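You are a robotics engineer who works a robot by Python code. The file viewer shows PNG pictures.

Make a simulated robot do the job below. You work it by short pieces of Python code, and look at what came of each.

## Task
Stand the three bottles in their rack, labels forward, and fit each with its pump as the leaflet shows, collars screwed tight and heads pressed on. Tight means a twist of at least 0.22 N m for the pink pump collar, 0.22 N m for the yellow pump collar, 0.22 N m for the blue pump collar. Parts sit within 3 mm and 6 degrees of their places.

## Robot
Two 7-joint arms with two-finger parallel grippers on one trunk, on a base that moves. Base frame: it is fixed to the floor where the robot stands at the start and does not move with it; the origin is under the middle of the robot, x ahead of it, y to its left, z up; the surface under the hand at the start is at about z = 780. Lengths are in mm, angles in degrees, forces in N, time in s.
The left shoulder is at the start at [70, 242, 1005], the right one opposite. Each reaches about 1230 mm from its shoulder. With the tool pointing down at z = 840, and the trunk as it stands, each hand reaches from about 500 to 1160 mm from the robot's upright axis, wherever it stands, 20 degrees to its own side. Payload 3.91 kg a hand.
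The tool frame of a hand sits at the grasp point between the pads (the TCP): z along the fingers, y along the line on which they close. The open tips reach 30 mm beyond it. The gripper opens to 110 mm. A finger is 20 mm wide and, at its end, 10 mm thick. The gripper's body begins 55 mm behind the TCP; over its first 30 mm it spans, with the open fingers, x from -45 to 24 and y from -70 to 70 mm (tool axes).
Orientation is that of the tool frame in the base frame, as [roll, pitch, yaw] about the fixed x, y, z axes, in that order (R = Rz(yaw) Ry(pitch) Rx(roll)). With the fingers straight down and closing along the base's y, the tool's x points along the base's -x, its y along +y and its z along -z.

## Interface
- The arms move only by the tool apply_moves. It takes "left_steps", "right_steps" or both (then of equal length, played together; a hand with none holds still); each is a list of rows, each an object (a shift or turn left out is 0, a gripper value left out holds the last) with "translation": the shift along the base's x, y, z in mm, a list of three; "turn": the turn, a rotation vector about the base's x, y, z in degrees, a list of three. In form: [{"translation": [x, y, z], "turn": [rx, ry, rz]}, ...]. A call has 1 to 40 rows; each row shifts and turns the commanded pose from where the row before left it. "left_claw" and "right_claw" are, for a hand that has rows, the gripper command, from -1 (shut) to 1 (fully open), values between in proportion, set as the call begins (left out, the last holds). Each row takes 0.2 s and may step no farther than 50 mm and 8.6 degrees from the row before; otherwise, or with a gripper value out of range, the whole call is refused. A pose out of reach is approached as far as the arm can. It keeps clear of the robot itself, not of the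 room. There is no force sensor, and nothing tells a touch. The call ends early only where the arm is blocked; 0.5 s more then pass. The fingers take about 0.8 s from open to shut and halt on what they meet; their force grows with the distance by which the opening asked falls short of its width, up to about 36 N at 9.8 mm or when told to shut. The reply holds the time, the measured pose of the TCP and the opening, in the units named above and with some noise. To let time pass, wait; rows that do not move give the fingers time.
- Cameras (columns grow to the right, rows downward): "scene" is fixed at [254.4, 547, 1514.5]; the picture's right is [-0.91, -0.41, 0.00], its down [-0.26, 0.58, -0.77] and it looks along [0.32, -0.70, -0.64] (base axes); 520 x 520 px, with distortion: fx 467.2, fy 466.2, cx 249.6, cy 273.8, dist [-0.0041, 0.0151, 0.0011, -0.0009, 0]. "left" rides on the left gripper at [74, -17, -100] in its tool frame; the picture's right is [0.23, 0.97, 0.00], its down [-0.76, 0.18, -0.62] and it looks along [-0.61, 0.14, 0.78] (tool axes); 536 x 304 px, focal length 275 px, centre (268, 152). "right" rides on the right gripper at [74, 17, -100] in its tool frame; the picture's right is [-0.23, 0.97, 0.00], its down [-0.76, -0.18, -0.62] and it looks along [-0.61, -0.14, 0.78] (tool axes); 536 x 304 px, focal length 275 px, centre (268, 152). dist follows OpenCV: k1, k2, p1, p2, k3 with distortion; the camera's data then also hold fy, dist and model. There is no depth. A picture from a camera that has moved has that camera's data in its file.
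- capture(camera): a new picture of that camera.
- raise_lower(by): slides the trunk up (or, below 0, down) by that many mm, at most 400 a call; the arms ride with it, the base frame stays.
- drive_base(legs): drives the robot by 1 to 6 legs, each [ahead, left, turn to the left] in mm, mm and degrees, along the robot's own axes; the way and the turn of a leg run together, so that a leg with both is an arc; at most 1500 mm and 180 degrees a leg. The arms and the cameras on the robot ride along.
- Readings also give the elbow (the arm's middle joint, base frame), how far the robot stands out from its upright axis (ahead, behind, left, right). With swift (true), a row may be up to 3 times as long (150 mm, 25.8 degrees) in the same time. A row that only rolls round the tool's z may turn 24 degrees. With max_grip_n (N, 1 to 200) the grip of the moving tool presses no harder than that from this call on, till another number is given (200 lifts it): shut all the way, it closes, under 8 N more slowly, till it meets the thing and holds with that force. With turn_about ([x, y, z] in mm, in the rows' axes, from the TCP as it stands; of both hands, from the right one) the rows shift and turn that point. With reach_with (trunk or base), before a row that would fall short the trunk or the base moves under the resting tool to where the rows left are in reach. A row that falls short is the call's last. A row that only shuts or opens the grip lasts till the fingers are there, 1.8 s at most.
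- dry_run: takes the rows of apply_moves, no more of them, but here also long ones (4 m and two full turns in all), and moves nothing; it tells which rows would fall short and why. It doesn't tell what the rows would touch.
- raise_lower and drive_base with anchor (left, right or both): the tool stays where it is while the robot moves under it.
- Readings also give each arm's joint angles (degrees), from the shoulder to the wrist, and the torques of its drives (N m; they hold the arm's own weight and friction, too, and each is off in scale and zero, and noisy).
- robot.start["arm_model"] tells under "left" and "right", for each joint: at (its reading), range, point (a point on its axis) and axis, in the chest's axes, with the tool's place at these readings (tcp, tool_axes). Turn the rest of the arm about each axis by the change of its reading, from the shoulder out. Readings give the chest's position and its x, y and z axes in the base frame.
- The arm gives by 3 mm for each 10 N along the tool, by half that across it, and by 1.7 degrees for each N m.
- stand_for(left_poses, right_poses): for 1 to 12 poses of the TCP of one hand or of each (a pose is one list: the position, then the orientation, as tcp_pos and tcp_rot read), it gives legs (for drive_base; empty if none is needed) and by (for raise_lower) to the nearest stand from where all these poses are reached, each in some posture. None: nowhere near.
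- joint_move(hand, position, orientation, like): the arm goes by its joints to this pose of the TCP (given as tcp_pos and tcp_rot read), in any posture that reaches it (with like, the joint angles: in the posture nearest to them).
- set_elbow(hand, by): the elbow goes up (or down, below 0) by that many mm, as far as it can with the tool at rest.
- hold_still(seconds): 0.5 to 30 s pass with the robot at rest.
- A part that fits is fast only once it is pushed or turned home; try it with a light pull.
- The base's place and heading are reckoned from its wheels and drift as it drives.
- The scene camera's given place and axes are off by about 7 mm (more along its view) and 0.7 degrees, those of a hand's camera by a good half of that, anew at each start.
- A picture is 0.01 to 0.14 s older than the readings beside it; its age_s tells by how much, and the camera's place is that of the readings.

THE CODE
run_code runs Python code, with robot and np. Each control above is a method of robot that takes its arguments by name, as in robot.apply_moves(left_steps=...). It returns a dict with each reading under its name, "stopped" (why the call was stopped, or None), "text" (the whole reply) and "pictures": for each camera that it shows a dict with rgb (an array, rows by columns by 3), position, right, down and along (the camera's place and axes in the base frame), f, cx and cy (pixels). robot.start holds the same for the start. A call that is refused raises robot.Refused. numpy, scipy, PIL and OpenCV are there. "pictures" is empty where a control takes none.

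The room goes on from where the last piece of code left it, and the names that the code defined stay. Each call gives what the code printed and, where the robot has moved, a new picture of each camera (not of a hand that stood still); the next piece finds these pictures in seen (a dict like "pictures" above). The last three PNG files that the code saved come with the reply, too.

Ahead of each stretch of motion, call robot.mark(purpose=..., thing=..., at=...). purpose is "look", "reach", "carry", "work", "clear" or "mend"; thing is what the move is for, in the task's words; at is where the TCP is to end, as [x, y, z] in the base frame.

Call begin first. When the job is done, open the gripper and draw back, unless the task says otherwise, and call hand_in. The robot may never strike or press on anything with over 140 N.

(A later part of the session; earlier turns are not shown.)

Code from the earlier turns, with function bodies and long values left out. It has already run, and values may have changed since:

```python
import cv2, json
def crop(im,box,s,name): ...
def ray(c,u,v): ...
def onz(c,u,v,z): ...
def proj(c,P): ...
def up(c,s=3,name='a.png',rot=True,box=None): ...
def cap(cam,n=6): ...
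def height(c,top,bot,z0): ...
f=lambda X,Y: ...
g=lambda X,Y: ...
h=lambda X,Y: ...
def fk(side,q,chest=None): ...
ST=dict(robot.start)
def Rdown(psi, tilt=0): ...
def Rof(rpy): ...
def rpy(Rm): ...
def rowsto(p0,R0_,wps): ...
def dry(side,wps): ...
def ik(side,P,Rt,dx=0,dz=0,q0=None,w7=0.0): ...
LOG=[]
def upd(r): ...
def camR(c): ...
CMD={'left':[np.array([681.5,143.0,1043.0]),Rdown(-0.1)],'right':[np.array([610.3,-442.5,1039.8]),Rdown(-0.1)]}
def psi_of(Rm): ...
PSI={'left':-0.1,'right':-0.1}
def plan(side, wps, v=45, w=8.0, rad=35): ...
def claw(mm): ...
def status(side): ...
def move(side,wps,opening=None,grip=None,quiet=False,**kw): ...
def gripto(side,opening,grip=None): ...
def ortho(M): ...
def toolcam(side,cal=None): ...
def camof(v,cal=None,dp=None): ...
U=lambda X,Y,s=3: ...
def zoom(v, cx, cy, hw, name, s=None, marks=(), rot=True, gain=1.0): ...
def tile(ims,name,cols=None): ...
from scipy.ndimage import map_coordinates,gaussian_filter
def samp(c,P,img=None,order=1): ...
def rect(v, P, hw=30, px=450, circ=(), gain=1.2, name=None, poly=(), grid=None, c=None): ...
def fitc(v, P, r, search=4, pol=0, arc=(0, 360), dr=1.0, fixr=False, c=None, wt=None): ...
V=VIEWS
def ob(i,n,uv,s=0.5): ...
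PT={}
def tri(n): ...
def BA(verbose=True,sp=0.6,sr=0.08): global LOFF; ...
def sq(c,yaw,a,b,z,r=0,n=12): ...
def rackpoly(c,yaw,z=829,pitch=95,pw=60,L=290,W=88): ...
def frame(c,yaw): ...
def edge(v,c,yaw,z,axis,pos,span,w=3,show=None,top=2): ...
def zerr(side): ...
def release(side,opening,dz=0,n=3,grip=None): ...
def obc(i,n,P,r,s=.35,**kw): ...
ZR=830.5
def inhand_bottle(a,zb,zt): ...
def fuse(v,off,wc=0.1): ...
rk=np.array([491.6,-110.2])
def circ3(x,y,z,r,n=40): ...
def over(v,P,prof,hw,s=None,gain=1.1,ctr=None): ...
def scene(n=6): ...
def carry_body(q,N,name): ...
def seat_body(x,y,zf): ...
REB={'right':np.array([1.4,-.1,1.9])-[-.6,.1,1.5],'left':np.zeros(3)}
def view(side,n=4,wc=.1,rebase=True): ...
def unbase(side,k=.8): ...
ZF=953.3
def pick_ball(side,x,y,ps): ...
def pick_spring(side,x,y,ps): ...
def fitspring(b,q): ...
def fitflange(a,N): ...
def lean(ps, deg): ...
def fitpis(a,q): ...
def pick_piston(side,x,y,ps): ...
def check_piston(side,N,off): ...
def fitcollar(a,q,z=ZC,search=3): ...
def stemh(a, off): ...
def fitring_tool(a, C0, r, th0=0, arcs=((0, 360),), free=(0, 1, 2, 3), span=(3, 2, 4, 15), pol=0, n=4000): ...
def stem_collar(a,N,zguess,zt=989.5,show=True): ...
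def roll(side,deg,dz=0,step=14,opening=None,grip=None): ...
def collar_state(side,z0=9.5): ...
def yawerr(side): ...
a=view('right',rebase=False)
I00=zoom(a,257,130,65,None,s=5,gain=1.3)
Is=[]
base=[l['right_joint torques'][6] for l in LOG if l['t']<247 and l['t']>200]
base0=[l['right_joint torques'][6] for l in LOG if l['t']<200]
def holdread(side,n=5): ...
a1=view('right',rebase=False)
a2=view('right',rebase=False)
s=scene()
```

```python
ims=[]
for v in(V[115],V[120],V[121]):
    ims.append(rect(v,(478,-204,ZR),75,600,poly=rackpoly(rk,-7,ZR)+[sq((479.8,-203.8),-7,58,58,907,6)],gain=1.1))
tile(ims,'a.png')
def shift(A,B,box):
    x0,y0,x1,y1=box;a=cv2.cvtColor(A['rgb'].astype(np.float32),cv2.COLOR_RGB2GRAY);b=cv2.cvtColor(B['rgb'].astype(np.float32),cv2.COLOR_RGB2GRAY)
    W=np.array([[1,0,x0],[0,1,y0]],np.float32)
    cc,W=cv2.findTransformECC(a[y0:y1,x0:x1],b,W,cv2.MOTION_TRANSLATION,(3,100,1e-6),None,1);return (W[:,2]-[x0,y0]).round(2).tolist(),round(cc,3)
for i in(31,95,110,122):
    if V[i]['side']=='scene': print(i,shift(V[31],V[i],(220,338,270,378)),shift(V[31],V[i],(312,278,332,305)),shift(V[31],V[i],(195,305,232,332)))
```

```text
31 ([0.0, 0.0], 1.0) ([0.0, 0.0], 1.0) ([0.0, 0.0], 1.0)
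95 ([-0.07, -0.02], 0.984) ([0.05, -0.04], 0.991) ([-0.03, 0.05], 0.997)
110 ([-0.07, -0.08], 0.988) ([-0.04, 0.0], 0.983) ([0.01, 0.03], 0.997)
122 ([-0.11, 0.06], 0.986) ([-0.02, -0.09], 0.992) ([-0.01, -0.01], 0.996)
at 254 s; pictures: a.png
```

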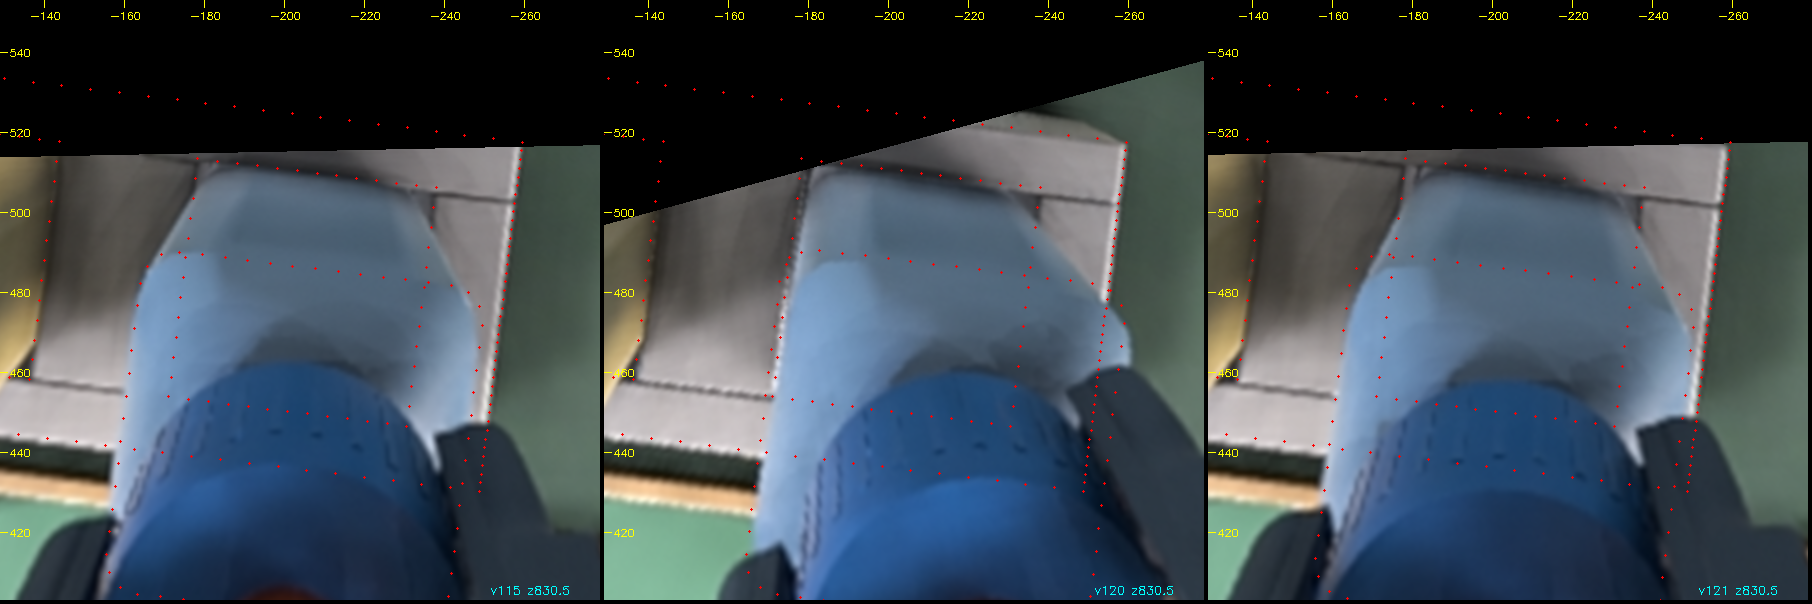

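```python
def unwrap(a,p,r=21.5,dz=(3,16),hw=55):
    c=toolcam(a['side']);c['rgb']=a['rgb'];an=np.radians(np.arange(-hw,hw,.125));zs=np.arange(dz[0],dz[1],.1)
    P=np.stack([p[0]+r*np.cos(an)[None,:]+0*zs[:,None],p[1]+r*np.sin(an)[None,:]+0*zs[:,None],p[2]+zs[:,None]+0*an[None,:]],-1)
    I=samp(c,P,order=3);g=I.mean(-1);g=g-gaussian_filter(g,(0,40));g=np.clip(128+g*12,0,255).astype(np.uint8)
    I=np.dstack([g]*3).copy()
    for k in range(-50,51,10): cv2.line(I,(int((k+hw)*8),0),(int((k+hw)*8),6),(255,0,0),1);cv2.putText(I,str(k),(int((k+hw)*8)-8,18),0,.4,(255,0,0),1)
    return I
ims=[]
for i in(118,120,121):
    p,sv,m=fitring_tool(V[i],[-2,-.5,8.5],21.1,0,arcs=((-60,60),(120,240)),span=(3,2,2,3),n=2500);print(i,p);ims.append(unwrap(V[i],p,dz=(1,16)))
T=[]
for k in range(3):
    r=roll('right',-2.5,step=2.5,opening=0,grip=34);T.append(ST['right_joint torques'][6])
    if T[-1]>.7: break
holdread('right',2)
a=view('right',rebase=False);p,sv,m=fitring_tool(a,[-2,-.5,8.5],21.1,0,arcs=((-60,60),(120,240)),span=(3,2,2,3),n=2500);print(p);ims.append(unwrap(a,p,dz=(1,16)))
tile(ims,'a.png',1)
```

```text
118 [-0.9 -0.4  8.1  0.1]
120 [-3.3 -0.4  8.6  0.8]
121 [-3.4 -0.5  8.3  0.6]
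right t 255.2 cmd [ 479.4 -204.   964.2] -168.5 err [1.7 1.9 0.2] [-0.12, 0.08, 0.5] open 42.0 q [123.4, 51.9, -110.2, 123.9, -70.0, 84.7, 55.4] tq [52.9, -10.18, 22.24, -4.43, -0.04, -0.55, 0.53]
right t 256.4 cmd [ 479.4 -204.   964.2] -171.0 err [1.6 1.7 0.3] [0.0, 0.0, 0.4] open 42.0 q [123.5, 51.9, -110.3, 124.0, -70.0, 84.6, 57.9] tq [56.45, -9.74, 26.97, -5.29, -0.2, -0.25, 0.59]
right t 257.1 cmd [ 479.4 -204.   964.2] -173.5 err [1.4 1.4 0.5] [-0.1, -0.01, 0.9] open 42.0 q [123.6, 52.0, -110.3, 124.0, -70.0, 84.5, 59.9] tq [55.79, -9.47, 24.54, -5.51, -0.21, -0.6, 0.42]
t 257.6 tq [0.68, 0.66] 0.67 yaw [0.7, 0.6] 0.65
view 123 right at [ 480.5 -203.9  964.7] fused-cmd [1.1 0.1 0.5] [-0.03, -0.02, 0.45] cum [ 0.5 -1.9  0.2]
[-3.8 -0.3  8.6  0.5]
at 258 s; pictures: scene, right, a.png
```

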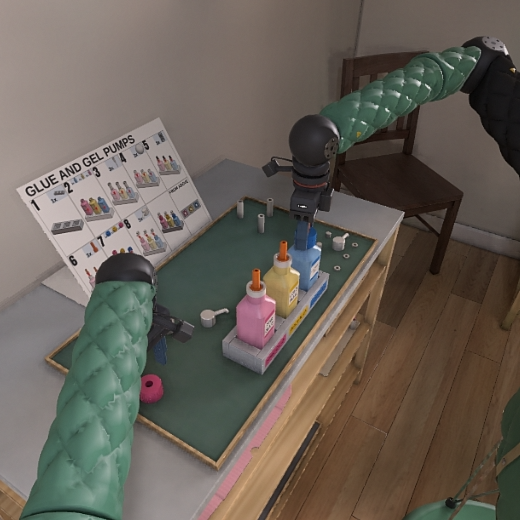

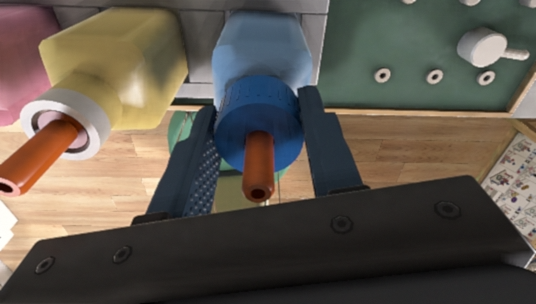

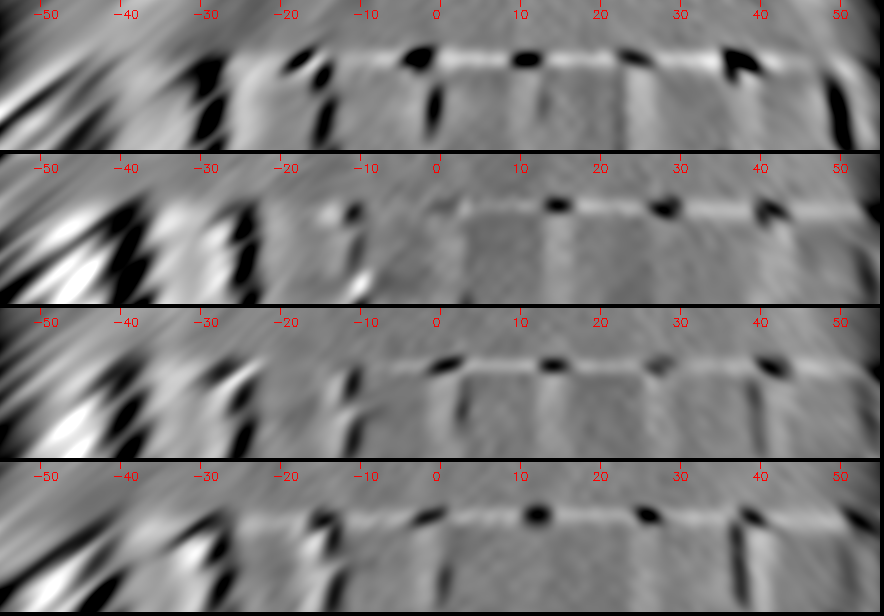

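```python
robot.mark(purpose='clear',thing='blue pump collar',at=[480,-204,1040])
r=release('right',56,0,n=3)
a=view('right',rebase=False)
p,sv,m=fitring_tool(a,[-2,-.5,8.5],21.1,0,arcs=((0,360),),span=(3,3,2,3),n=2500);print(p,a['cmd'][0]+a['cmd'][1]@p[:3])
I0=rect(a,(478,-204,ZR),75,600,poly=rackpoly(rk,-7,ZR)+[sq((479.8,-203.8),-7,58,58,907,6)],gain=1.1)
print(onz(camof(V[12]),*U(1475,617),811.6),onz(camof(V[12]),*U(1592,613),808))
q=np.array([449.,-408,812]);unbase('right');p=CMD['right'][0].copy()
robot.mark(purpose='reach',thing='pump head',at=[q[0],q[1],820])
r=move('right',[((p[0],p[1],1045),-173.5,35),((460,-340,1035),-130),((q[0],q[1]+3,915),-100),((q[0],q[1],868),-100,25)],opening=46,rad=22)
a=view('right');s=scene()
tile([I0,rect(a,(q[0],q[1]-12,812),45,600,gain=1)],'a.png')
```

```text
right t 259.2 cmd [ 479.4 -204.   964.2] -173.5 err [1.  1.6 0.4] [0.0, 0.0, -0.6] open 56.2 q [123.6, 52.0, -110.5, 124.0, -69.9, 84.5, 61.3] tq [51.31, -10.83, 21.21, -4.16, -0.51, -0.52, 0.19]
view 124 right at [ 480.3 -203.8  964.8] fused-cmd [0.9 0.2 0.6] [-0.02, 0.03, -0.38] cum [ 0.3 -1.8  0.4]
[-3.  -0.1  9.1  0.1] [ 477.3 -204.   955.7]
[ 453.1 -405.7  811.6] [ 442.7 -444.4  808. ]
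right t 262.6 cmd [ 449. -408.  868.] -100 err [ 0.2  0.2 -0.1] [0.0, 0.0, -0.3] open 45.8 q [114.7, 76.5, -110.3, 127.1, -83.6, 89.4, -30.2] tq [38.86, -13.46, 22.55, -0.26, -0.47, -0.47, 0.14]
view 125 right at [ 449.3 -408.9  867.7] fused-cmd [ 0.3 -0.9 -0.3] [-0.02, 0.07, -0.22] cum [ 0.2 -1.3 -0.4]
at 263 s; pictures: scene, right, a.png
```

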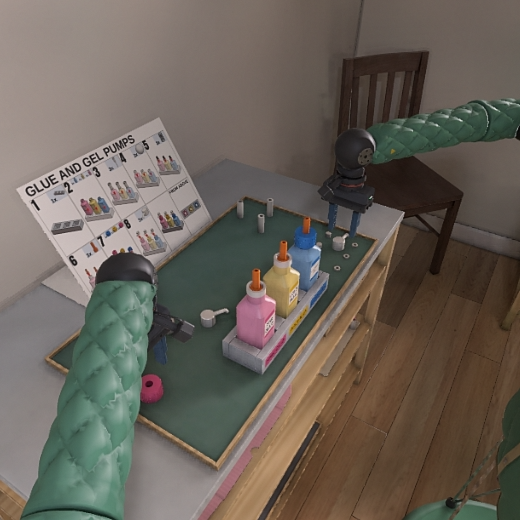

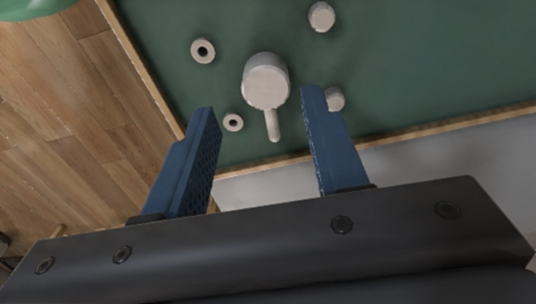

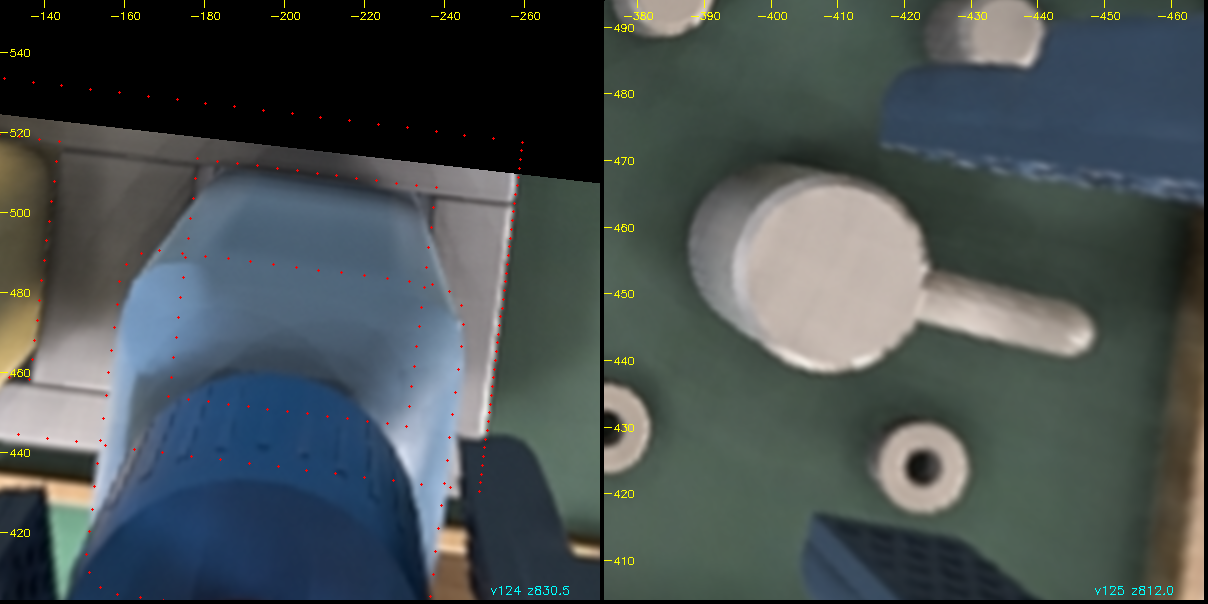

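```python
def fetch_collar(side,q,N,ps0,ps1,name,via):
    a=view(side);c,I0=fitcollar(a,q)
    robot.mark(purpose='reach',thing=name,at=[c[0],c[1],822])
    k=.4*REB[side]
    r=move(side,[((c[0]+k[0],c[1]+k[1],836),ps0,20),((c[0]+k[0],c[1]+k[1],822),ps0,10)],rad=2)
    r=gripto(side,0,grip=20)
    a0=view(side);P0=a0['cmd'][0];c0,I1=fitcollar(a0,P0);offT=a0['cmd'][1].T@(c0-P0);print('in tool',offT)
    unbase(side);p=CMD[side][0].copy()
    T=np.array([N[0],N[1],989.5+5])-Rdown(ps1)@offT
    robot.mark(purpose='carry',thing=name,at=[N[0],N[1],974])
    r=move(side,[((p[0]-1,p[1]-1,900),ps0,35),(via,(ps0+ps1)/2+5),(T+[3,3,48],ps1,40),(T+[0,0,24],ps1,20)],rad=25)
    return offT,I1
def check_collar(side,N,offT):
    a=view(side);P=a['cmd'][0];c,c2=fitflange(a,N);C=P+a['cmd'][1]@offT;print('collar',C)
    return c,c2,C,rect(a,(N[0],N[1],ZF),25,500,circ=[(*c2[:2],17),(*c2[:2],12.2),(*c2[:2],17,ZF-12)],gain=1.5)
N=np.array([504.6,-14.8])
offT,I1=fetch_collar('left',PT['pinkC'],N,-7,75,'pink pump collar',(575,85,1050))
c,c2,C,I2=check_collar('left',N,offT);tile([I1,I2],'a.png')
```

```text
view 127 left at [631.8 160.5 867.3] fused-cmd [0.1 0.5 0.1] [-0.01, 0.02, -0.09] cum [-0.3 -0.4 -0.8]
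collar hole (array([633. , 163.1, 812.6]), 6.87, 8.7) rim (array([632.7, 163.2, 812.6]), 21.47, 4.7)
left t 264.5 cmd [632.9 163.  822. ] -7 err [-0.6  0.3  0.9] [-0.0, 0.0, -0.1] open 62.1 q [93.7, 43.7, -93.6, 105.7, 91.8, -88.0, 54.8] tq [51.59, 1.05, 11.24, -1.21, 0.38, 0.11, -0.44]
left t 265.9 cmd [632.9 163.  822. ] -7 err [ 0.3  1.1 -0.5] [0.31, 0.06, -0.2] open 42.9 q [93.7, 43.6, -93.6, 105.5, 91.9, -88.2, 54.8] tq [51.36, 0.32, 11.21, -0.8, 0.4, 0.05, -0.42]
view 128 left at [632.8 163.6 822.1] fused-cmd [-0.1  0.6  0.1] [0.23, 0.08, -0.12] cum [-0.5  0.2 -0.6]
collar hole (array([633.8, 164. , 812.6]), 6.99, 7.1) rim (array([633.6, 164. , 812.6]), 21.26, 3.0)
in tool [-1.   0.5  9.5]
left t 269.3 cmd [ 504.8  -15.9 1028. ] 75 err [-0.2  0.6 -0.7] [0.25, 0.14, -0.1] open 43.3 q [112.9, 29.5, -91.5, 111.2, 111.7, -92.0, 156.9] tq [48.91, 0.34, 10.25, -4.84, 0.28, 0.17, -0.49]
view 129 left at [ 504.8  -15.9 1027.9] fused-cmd [ 0.  -0.  -0.2] [0.22, 0.09, -0.09] cum [-0.1  0.  -0.3]
flange inner (array([503.1, -12.8, 953.3]), 12.2, 7.7) lower edge (array([503.4, -12.8, 941.3]), 17.0, 3.9)
collar [ 504.6  -14.8 1018.4]
at 269 s; pictures: scene, left, a.png
```

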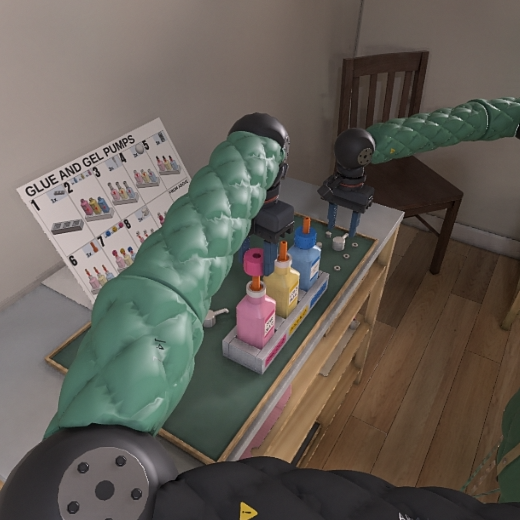

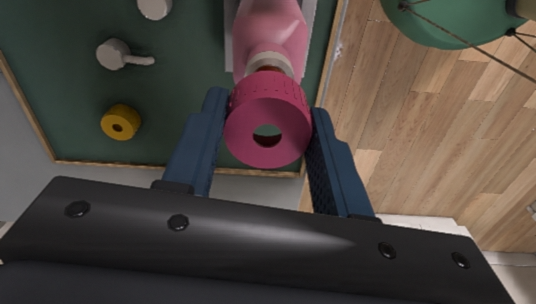

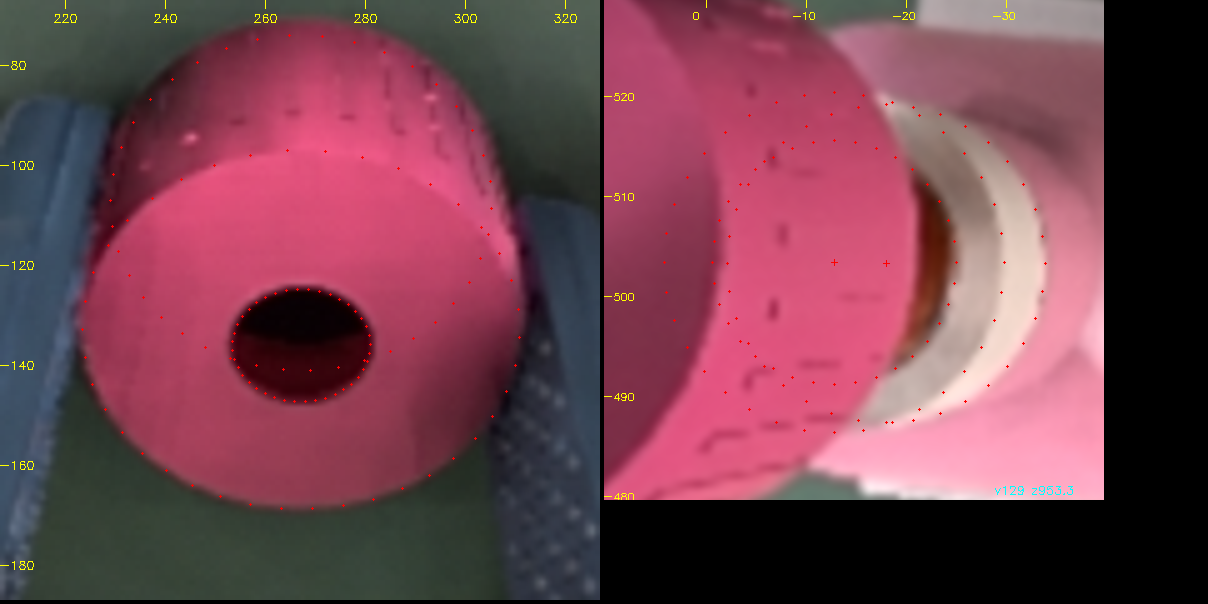

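```python
def peek(side,N,offT):
    a=view(side);P=a['cmd'][0];C=P+a['cmd'][1]@offT;ps=PSI[side]
    c2=fitc(a,(N[0],N[1],ZF-12),17.0,pol=0,arc=(ps+180-50,ps+180+50),fixr=True,search=2.5);print('flange',c2,'collar',C)
    tile([rect(a,(C[0],C[1],989.5),14,500,circ=[(*C[:2],2.8),(*C[:2],6.7,C[2])],gain=3),rect(a,(N[0],N[1],ZF),28,500,circ=[(*c2[0][:2],17,ZF-12)],gain=1.5)],'a.png')
    return c2[0],C
p=CMD['left'][0].copy();x,y=p[0]-1.1,p[1]+1.6
r=move('left',[((x,y,1004),75,8)])
c,C=peek('left',(503.3,-12.8),offT)
```

```text
left t 270.5 cmd [ 503.7  -14.3 1004. ] 75 err [-1.4  1.  -0.4] [0.25, 0.14, -0.1] open 43.3 q [112.0, 29.9, -92.9, 112.6, 110.3, -90.4, 157.2] tq [46.54, -0.36, 10.59, -4.81, 0.18, 0.07, -0.41]
view 130 left at [ 503.   -13.2 1004. ] fused-cmd [-0.8  1.1  0. ] [0.22, 0.12, -0.07] cum [-0.8  1.1 -0.3]
flange (array([502.8, -11.8, 941.3]), 17.0, 4.3) collar [502.7 -12.1 994.5]
at 270 s; pictures: scene, left, a.png
```

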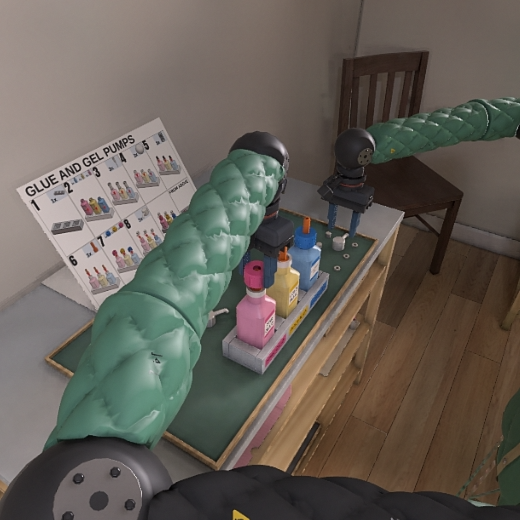

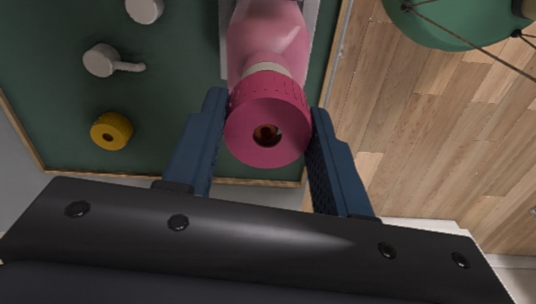

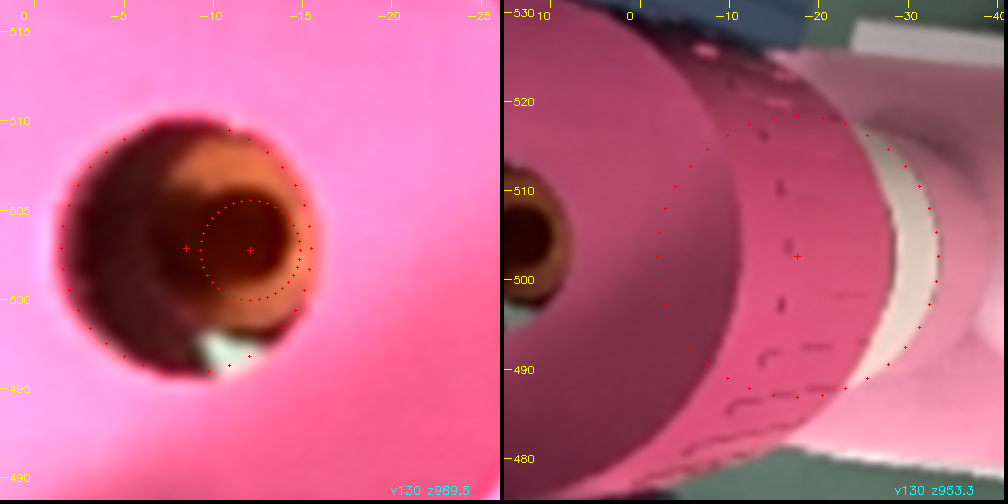

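```python
p=CMD['left'][0].copy();x,y=p[0]+.4,p[1]+.2
r=move('left',[((x,y,992),75,5)])
assert zerr('left')<2.2
r=release('left',52,0,n=2)
r=move('left',[((x,y,974),75,8)])
a=view('left');P=a['cmd'][0]
p,sv,m=fitring_tool(a,[0,0,9.5],21.1,0,arcs=((0,360),),span=(3,3,8,8),n=4000);print(p,sv,P+a['cmd'][1]@p[:3])
s=scene()
tile([zoom(a,267,125,65,None,s=5,marks=[m],gain=1.8),zoom(s,256,282,20,None,s=16,gain=1.4)],'a.png')
```

```text
left t 271.5 cmd [503.4 -13.  992. ] 75 err [ 0.9 -1.4  0.7] [0.25, 0.14, -0.1] open 43.3 q [111.3, 30.0, -93.3, 112.9, 109.4, -89.8, 157.4] tq [49.04, 0.38, 10.27, -4.48, 0.35, 0.13, -0.49]
left t 272.5 cmd [503.4 -13.  992. ] 75 err [ 0.5 -0.4  0.4] [-0.07, 0.12, -0.1] open 52.0 q [111.2, 30.2, -93.2, 113.2, 109.3, -89.4, 157.4] tq [49.54, 0.52, 10.24, -4.43, 0.32, 0.08, -0.41]
left t 273.7 cmd [503.4 -13.  974. ] 75 err [ 0.  -0.6  0.8] [0.03, 0.1, -0.1] open 52.0 q [110.0, 30.2, -93.9, 113.7, 107.9, -88.6, 157.7] tq [50.19, 0.35, 10.59, -4.41, 0.3, 0.17, -0.42]
view 131 left at [504.1 -13.7 974.3] fused-cmd [ 0.7 -0.7  0.3] [-0.05, 0.02, -0.12] cum [-0.1  0.4 -0. ]
[-0.6  1.3  8.7 -0.1] 5.55 [503.  -12.8 965.5]
at 274 s; pictures: scene, left, a.png
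```

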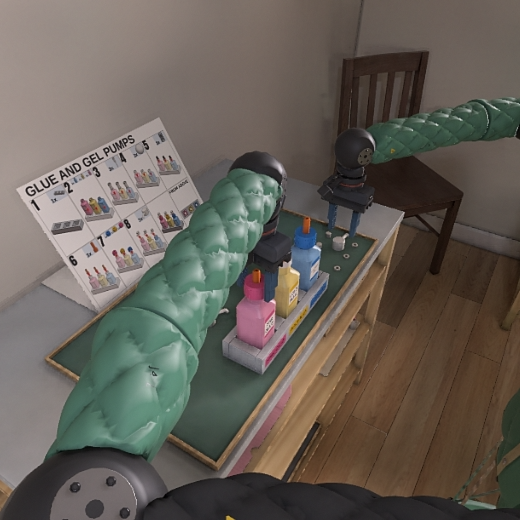

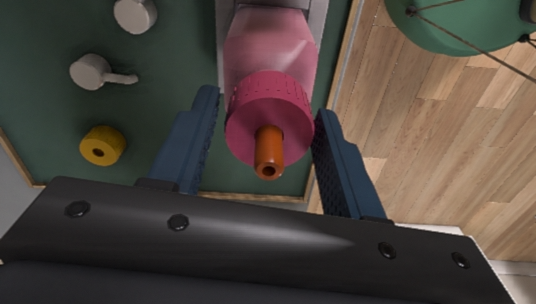

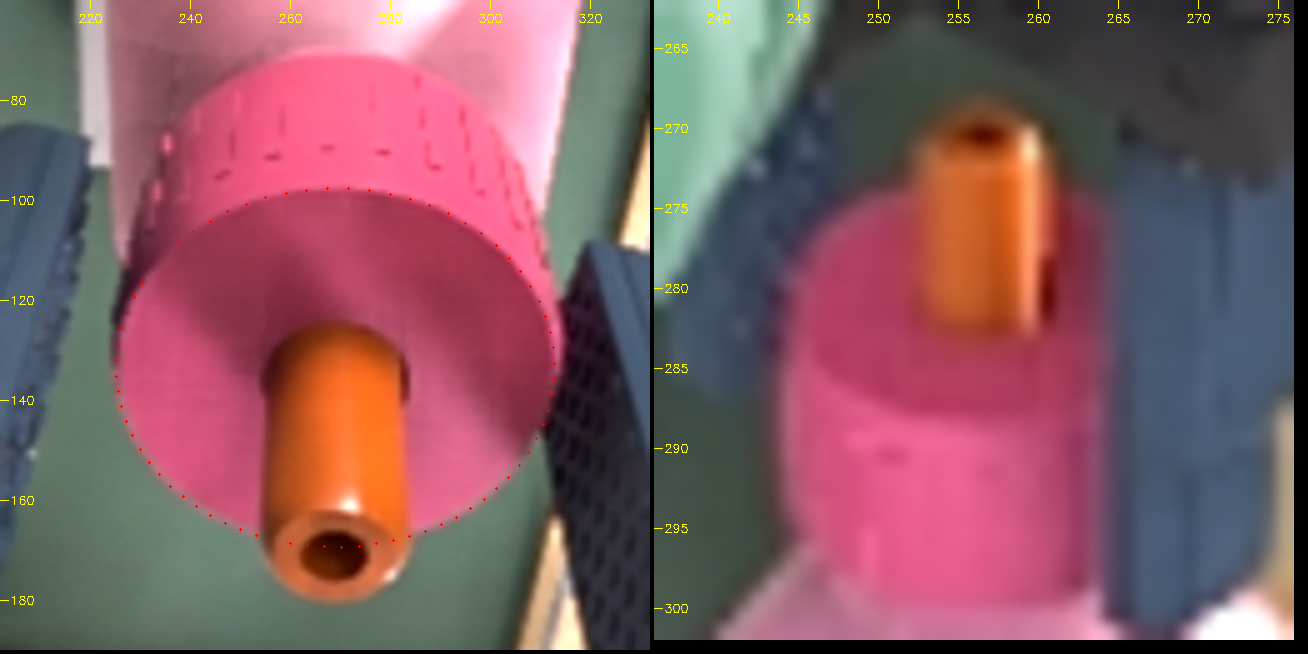

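```python
robot.mark(purpose='work',thing='pink pump collar',at=[503.4,-13.5,965])
r=move('left',[((503.5,-13.6,974),75,6)],opening=0,grip=20)
r=gripto('left',0,grip=20)
r=roll('left',-320,dz=-3.3,step=16);I0=collar_state('left')
tile([I0],'a.png')
```

```text
left t 274.6 cmd [503.5 -13.6 974. ] 75 err [ 0.  -0.7  0.5] [0.12, 0.07, -0.1] open 43.1 q [110.1, 30.2, -93.9, 113.8, 108.0, -88.7, 157.8] tq [50.52, 0.09, 10.74, -4.34, 0.35, 0.11, -0.4]
left t 275.4 cmd [503.5 -13.6 974. ] 75 err [ 0.6 -0.4  0.7] [0.32, 0.02, -0.2] open 43.2 q [110.1, 30.1, -93.9, 113.6, 108.1, -88.8, 157.7] tq [49.31, 0.73, 10.45, -4.23, 0.11, 0.21, -0.45]
left t 280.2 cmd [503.5 -13.6 970.7] -245 err [-0.4 -0.8  0.5] [-0.17, 0.14, -0.2] open 42.8 q [93.6, 29.0, -75.5, 113.9, 99.4, -103.1, -158.6] tq [48.7, 1.47, 9.26, -2.19, -0.14, 0.08, -0.2]
view 133 left at [502.9 -13.9 971.3] fused-cmd [-0.6 -0.3  0.6] [-0.12, 0.1, -0.17] cum [-0.7  0.1  0.6]
collar in tool [1.9 0.2 5.7 3.2] top z 965.6 xy [503.6 -15.7] stem above collar 25.7 tip z 991.3
at 280 s; pictures: scene, left, a.png
```

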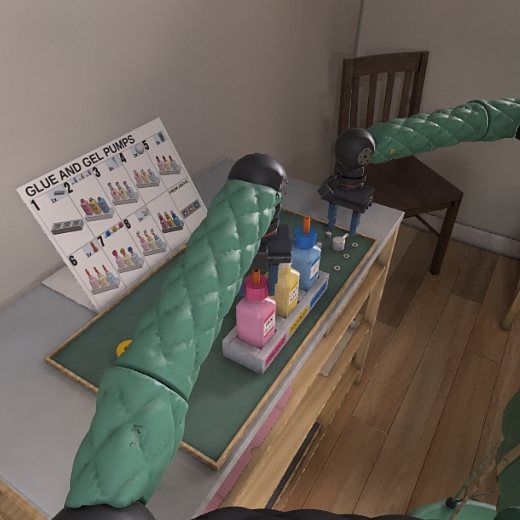

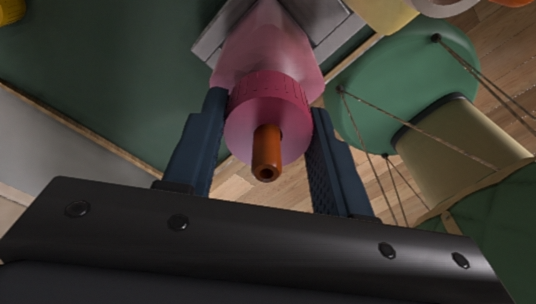

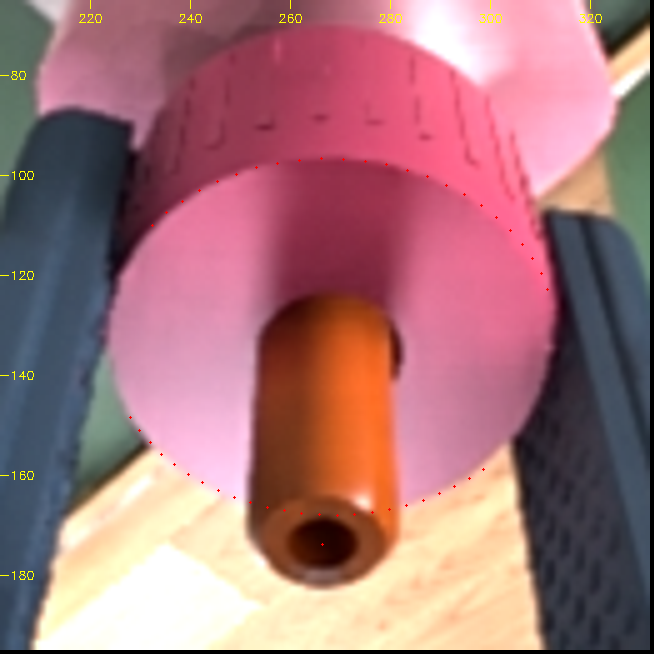

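```python
def restroke(side,back,turn,pre,grip=20):
    r=release(side,53,0,n=2)
    r=roll(side,back,step=21)
    r=gripto(side,0,grip=grip)
    r=roll(side,-turn,dz=-pre,step=16)
restroke('left',320,320,2.7);I0=collar_state('left')
restroke('left',320,320,2.7);I1=collar_state('left')
tile([I0,I1],'a.png')
```

```text
left t 281.7 cmd [503.5 -13.6 970.7] -245 err [ 0.4 -0.1 -0.7] [-0.08, 0.18, -0.2] open 52.9 q [94.0, 29.0, -76.0, 113.9, 99.5, -102.7, -158.7] tq [48.27, 1.11, 10.85, -1.84, 0.29, 0.01, -0.47]
left t 285.6 cmd [503.5 -13.6 970.7] 75 err [ 0.1  0.4 -1. ] [-0.12, 0.34, 0.1] open 52.9 q [120.4, 28.7, -106.3, 113.9, 114.0, -78.8, 154.3] tq [48.35, -0.4, 9.76, -5.14, 0.19, 0.05, -0.47]
left t 286.6 cmd [503.5 -13.6 970.7] 75 err [-0.3 -0.1 -0.5] [0.05, 0.19, 0.2] open 42.3 q [120.5, 28.6, -106.2, 113.8, 114.1, -79.0, 154.3] tq [46.99, -0.79, 9.66, -5.11, 0.57, 0.16, -0.4]
left t 291.4 cmd [503.5 -13.6 968. ] -245 err [-0.2 -0.8  0.2] [-0.12, 0.5, -0.1] open 42.1 q [96.7, 29.5, -79.1, 113.6, 101.3, -100.3, -159.1] tq [48.54, 1.26, 9.17, -2.5, -0.19, 0.18, -0.32]
view 134 left at [503.  -14.6 968.6] fused-cmd [-0.5 -1.   0.6] [-0.11, 0.4, -0.02] cum [-0.7 -0.6  0.6]
collar in tool [1.7 0.3 5.8 2.3] top z 962.8 xy [503.4 -16.3] stem above collar 28.1 tip z 990.8
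left t 292.1 cmd [503.5 -13.6 968. ] -245 err [ 1.2  0.2 -0.4] [-0.0, 0.0, -0.1] open 53.3 q [96.8, 29.5, -79.2, 113.9, 100.9, -100.3, -159.1] tq [51.73, 1.21, 10.45, -2.47, 0.19, 0.08, -0.41]
left t 295.9 cmd [503.5 -13.6 968. ] 75 err [-0.6  0.1 -0.2] [0.3, 0.34, 0.2] open 53.3 q [120.1, 28.5, -106.1, 113.9, 113.8, -79.3, 154.7] tq [47.94, 0.48, 9.82, -5.25, 0.22, 0.16, -0.5]
left t 296.9 cmd [503.5 -13.6 968. ] 75 err [ 0.7 -0.6  0. ] [-0.26, 0.17, 0.2] open 43.1 q [120.0, 28.7, -106.0, 114.0, 113.7, -78.9, 154.7] tq [47.53, -0.37, 9.21, -4.48, 0.57, -0.09, -0.46]
left t 301.8 cmd [503.5 -13.6 965.3] -245 err [-0.8 -0.3  0.5] [-0.27, 0.1, -0.1] open 43.1 q [96.0, 29.7, -79.3, 114.3, 100.1, -99.8, -159.0] tq [51.21, 1.14, 9.98, -2.94, 0.45, -0.22, -0.45]
view 135 left at [502.5 -14.5 965.9] fused-cmd [-1.  -0.9  0.6] [-0.19, 0.07, -0.07] cum [-1.1 -0.5  0.6]
collar in tool [2.  0.2 3.4 5.1] top z 962.5 xy [503.2 -16.4] stem above collar 30.5 tip z 993.0
at 302 s; pictures: scene, left, a.png
```

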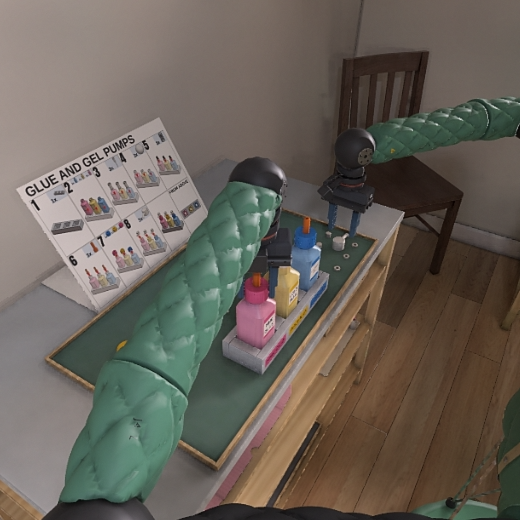

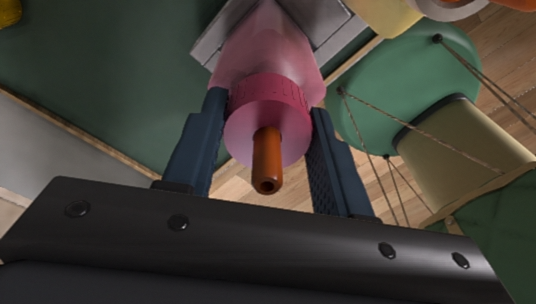

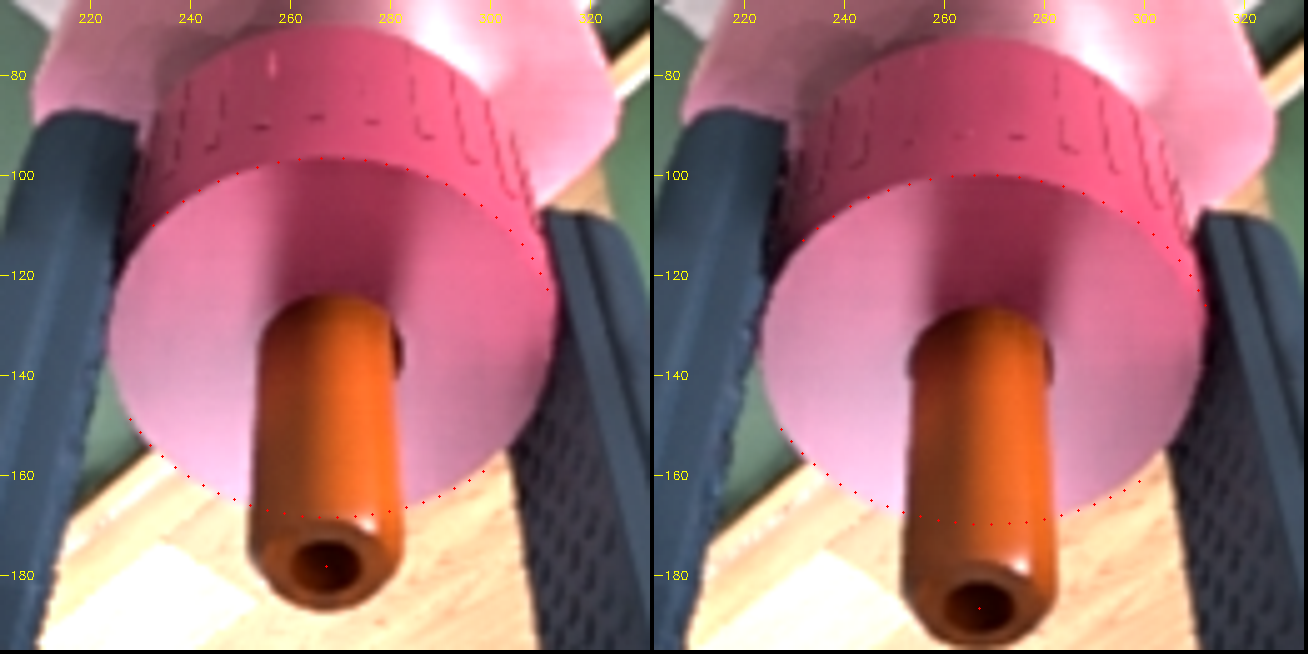

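```python
bl=[l['left_joint torques'][6] for l in LOG if l['t']<275];BL=np.mean(bl);print('left baseline',BL.round(3),np.std(bl).round(3))
def tighten(side,BL,sgn,first=105,step=14,maxn=12,goal=.38):
    r=roll(side,-first,dz=-1.3,step=14)
    for k in range(maxn):
        tq=sgn*(ST[side+'_joint torques'][6]-BL);print('   twist',round(tq,2),'lag',round(yawerr(side),2))
        if tq>goal: break
        r=roll(side,-(step if tq<.13 else 6),step=7)
    return tq
r=release('left',53,0,n=2)
r=roll('left',290,step=21)
r=gripto('left',0,grip=32)
tq=tighten('left',BL,-1)
holdread('left',2)
tile([collar_state('left')],'a.png')
```

```text
left baseline -0.436 0.032
left t 302.5 cmd [503.5 -13.6 965.3] -245 err [-0.3  0.  -0.8] [-0.04, 0.09, 0.0] open 52.9 q [95.9, 29.6, -79.4, 114.2, 100.1, -99.9, -159.1] tq [51.8, 0.9, 10.46, -2.19, 0.16, 0.12, -0.42]
left t 306.4 cmd [503.5 -13.6 965.3] 45 err [-0.2  0.6  0.7] [0.28, 0.28, -0.3] open 52.9 q [116.6, 29.3, -102.4, 114.0, 111.4, -82.1, 125.6] tq [47.54, -0.27, 9.77, -5.18, 0.3, 0.07, -0.48]
left t 307.9 cmd [503.5 -13.6 965.3] 45 err [-0.5  0.6  1.1] [0.07, 0.35, -0.4] open 43.1 q [116.5, 29.4, -102.3, 114.1, 111.5, -82.0, 125.6] tq [48.5, 0.04, 9.78, -4.69, 0.15, 0.15, -0.44]
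left t 310.4 cmd [503.5 -13.6 964. ] -60 err [ 1.1 -0.7  1.5] [0.14, -0.04, 0.3] open 43.0 q [107.4, 30.2, -92.1, 114.0, 106.0, -89.9, 23.9] tq [47.61, 1.09, 8.91, -2.62, 0.58, -0.16, -0.49]
   twist 0.05 lag 0.3
left t 311.3 cmd [503.5 -13.6 964. ] -74 err [-0.2  0.5  1.6] [-0.16, -0.15, 0.5] open 43.0 q [106.6, 30.5, -91.1, 114.2, 105.5, -90.4, 10.4] tq [47.57, 1.34, 8.82, -3.62, 0.34, -0.32, -0.3]
   twist -0.14 lag 0.5
left t 312.2 cmd [503.5 -13.6 964. ] -88 err [0.1 0.4 1. ] [-0.29, -0.31, 0.7] open 43.0 q [105.3, 30.5, -89.6, 114.3, 104.6, -91.5, -3.0] tq [46.27, 0.82, 8.19, -3.39, 0.18, -0.5, -0.68]
   twist 0.24 lag 0.7
left t 313.1 cmd [503.5 -13.6 964. ] -94 err [ 0.5 -0.1  1. ] [-0.12, -0.29, 0.3] open 43.0 q [105.1, 30.4, -89.6, 114.2, 104.6, -91.7, -9.4] tq [47.51, 1.56, 9.16, -3.51, 0.29, -0.45, -0.6]
   twist 0.16 lag 0.3
left t 313.7 cmd [503.5 -13.6 964. ] -100 err [-0.2  0.   0.9] [-0.18, -0.48, 1.0] open 43.0 q [104.7, 30.5, -89.0, 114.5, 104.2, -92.0, -14.4] tq [47.66, 1.44, 9.14, -2.73, 0.53, -0.45, -0.48]
   twist 0.04 lag 1.0
left t 314.6 cmd [503.5 -13.6 964. ] -114 err [-0.2  0.3  0.8] [0.16, -0.39, 1.0] open 42.0 q [103.5, 30.3, -87.6, 114.4, 103.6, -93.4, -28.1] tq [47.65, 0.14, 9.38, -2.54, 0.6, -0.06, -0.84]
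   twist 0.4 lag 1.0
t 315.1 tq [-0.81, -0.79] -0.8 yaw [0.9, 0.8] 0.85
view 136 left at [503.5 -13.4 964.6] fused-cmd [0.  0.2 0.6] [0.18, -0.21, 0.62] cum [-0.1  0.5  0.6]
collar in tool [-2.   0.4  8.1  0.5] top z 956.5 xy [503.2 -15.4] stem above collar 32.2 tip z 988.8
at 315 s; pictures: scene, left, a.png
```

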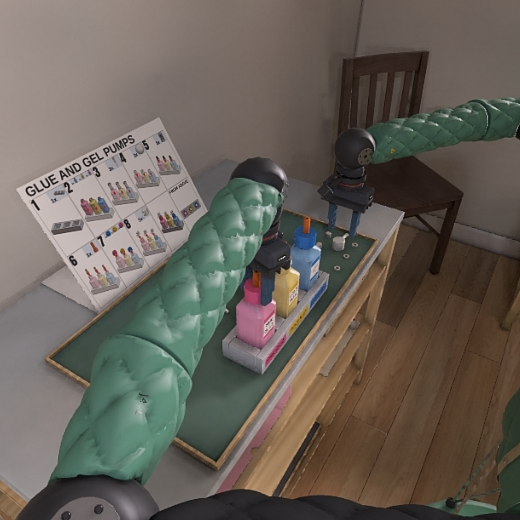

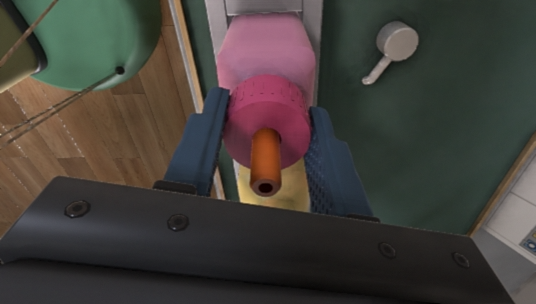

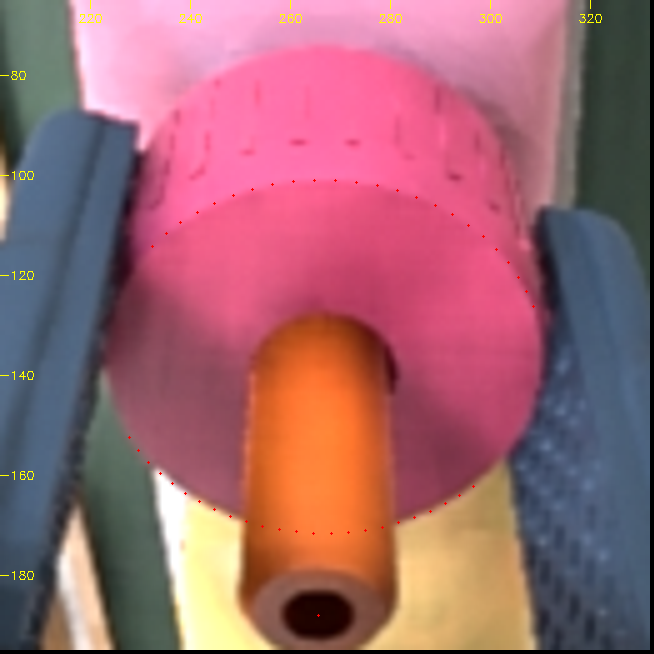

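```python
a1=V[-1]
r=roll('left',-4,step=4)
holdread('left',1)
a2=view('left',rebase=False)
ims=[]
for v in(a1,a2):
    p,sv,m=fitring_tool(v,[-2,.4,8.1],21.1,0,arcs=((-60,60),(120,240)),span=(2,1,1,2),n=2000);print(p);ims.append(unwrap(v,p,dz=(1,16)))
tile(ims,'a.png',1)
```

```text
left t 315.9 cmd [503.5 -13.6 964. ] -118 err [ 0.  -0.5  0.4] [0.27, -0.14, 1.0] open 42.0 q [104.0, 30.2, -87.9, 114.0, 104.2, -93.4, -32.3] tq [47.82, 0.49, 9.28, -2.88, 0.51, 0.13, -0.85]
t 316.1 tq [-0.87] -0.87 yaw [0.9] 0.9
view 137 left at [503.6 -13.8 964.2] fused-cmd [ 0.1 -0.2  0.2] [0.27, 0.01, 0.66] cum [-0.1  0.2  0.1]
[-2.2  0.5  8.4  0.1]
[-2.1  0.4  8.2  0.2]
at 316 s; pictures: scene, left, a.png
```

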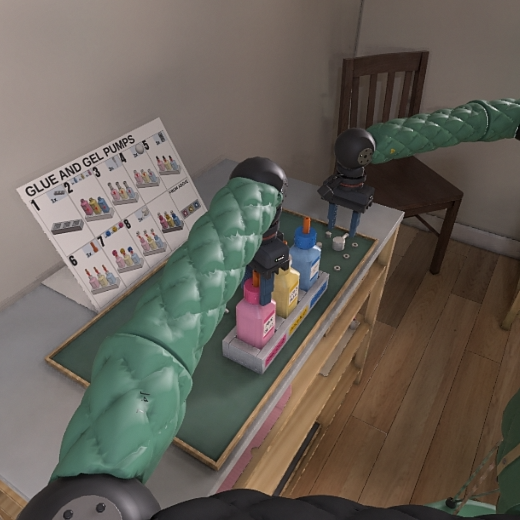

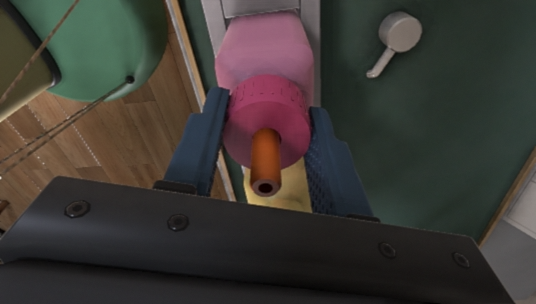

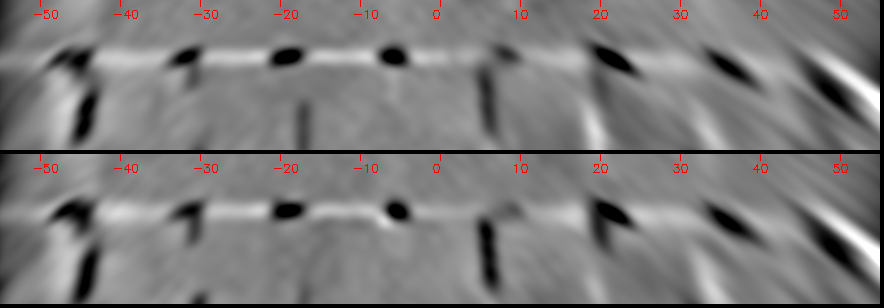

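```python
s=scene()
print(shift(V[31],s,(240,350,270,378)),shift(V[31],s,(312,278,332,305)))
tile([rect(v,(503,-10,ZR),70,600,poly=rackpoly(rk,-7,ZR)+[sq((503.6,-14.5),-7,58,58,907,6)],gain=1.5) for v in(V[136],V[137])],'a.png')
```

```text
([0.03, -0.08], 0.993) ([0.13, -0.16], 0.988)
at 316 s; pictures: a.png
```

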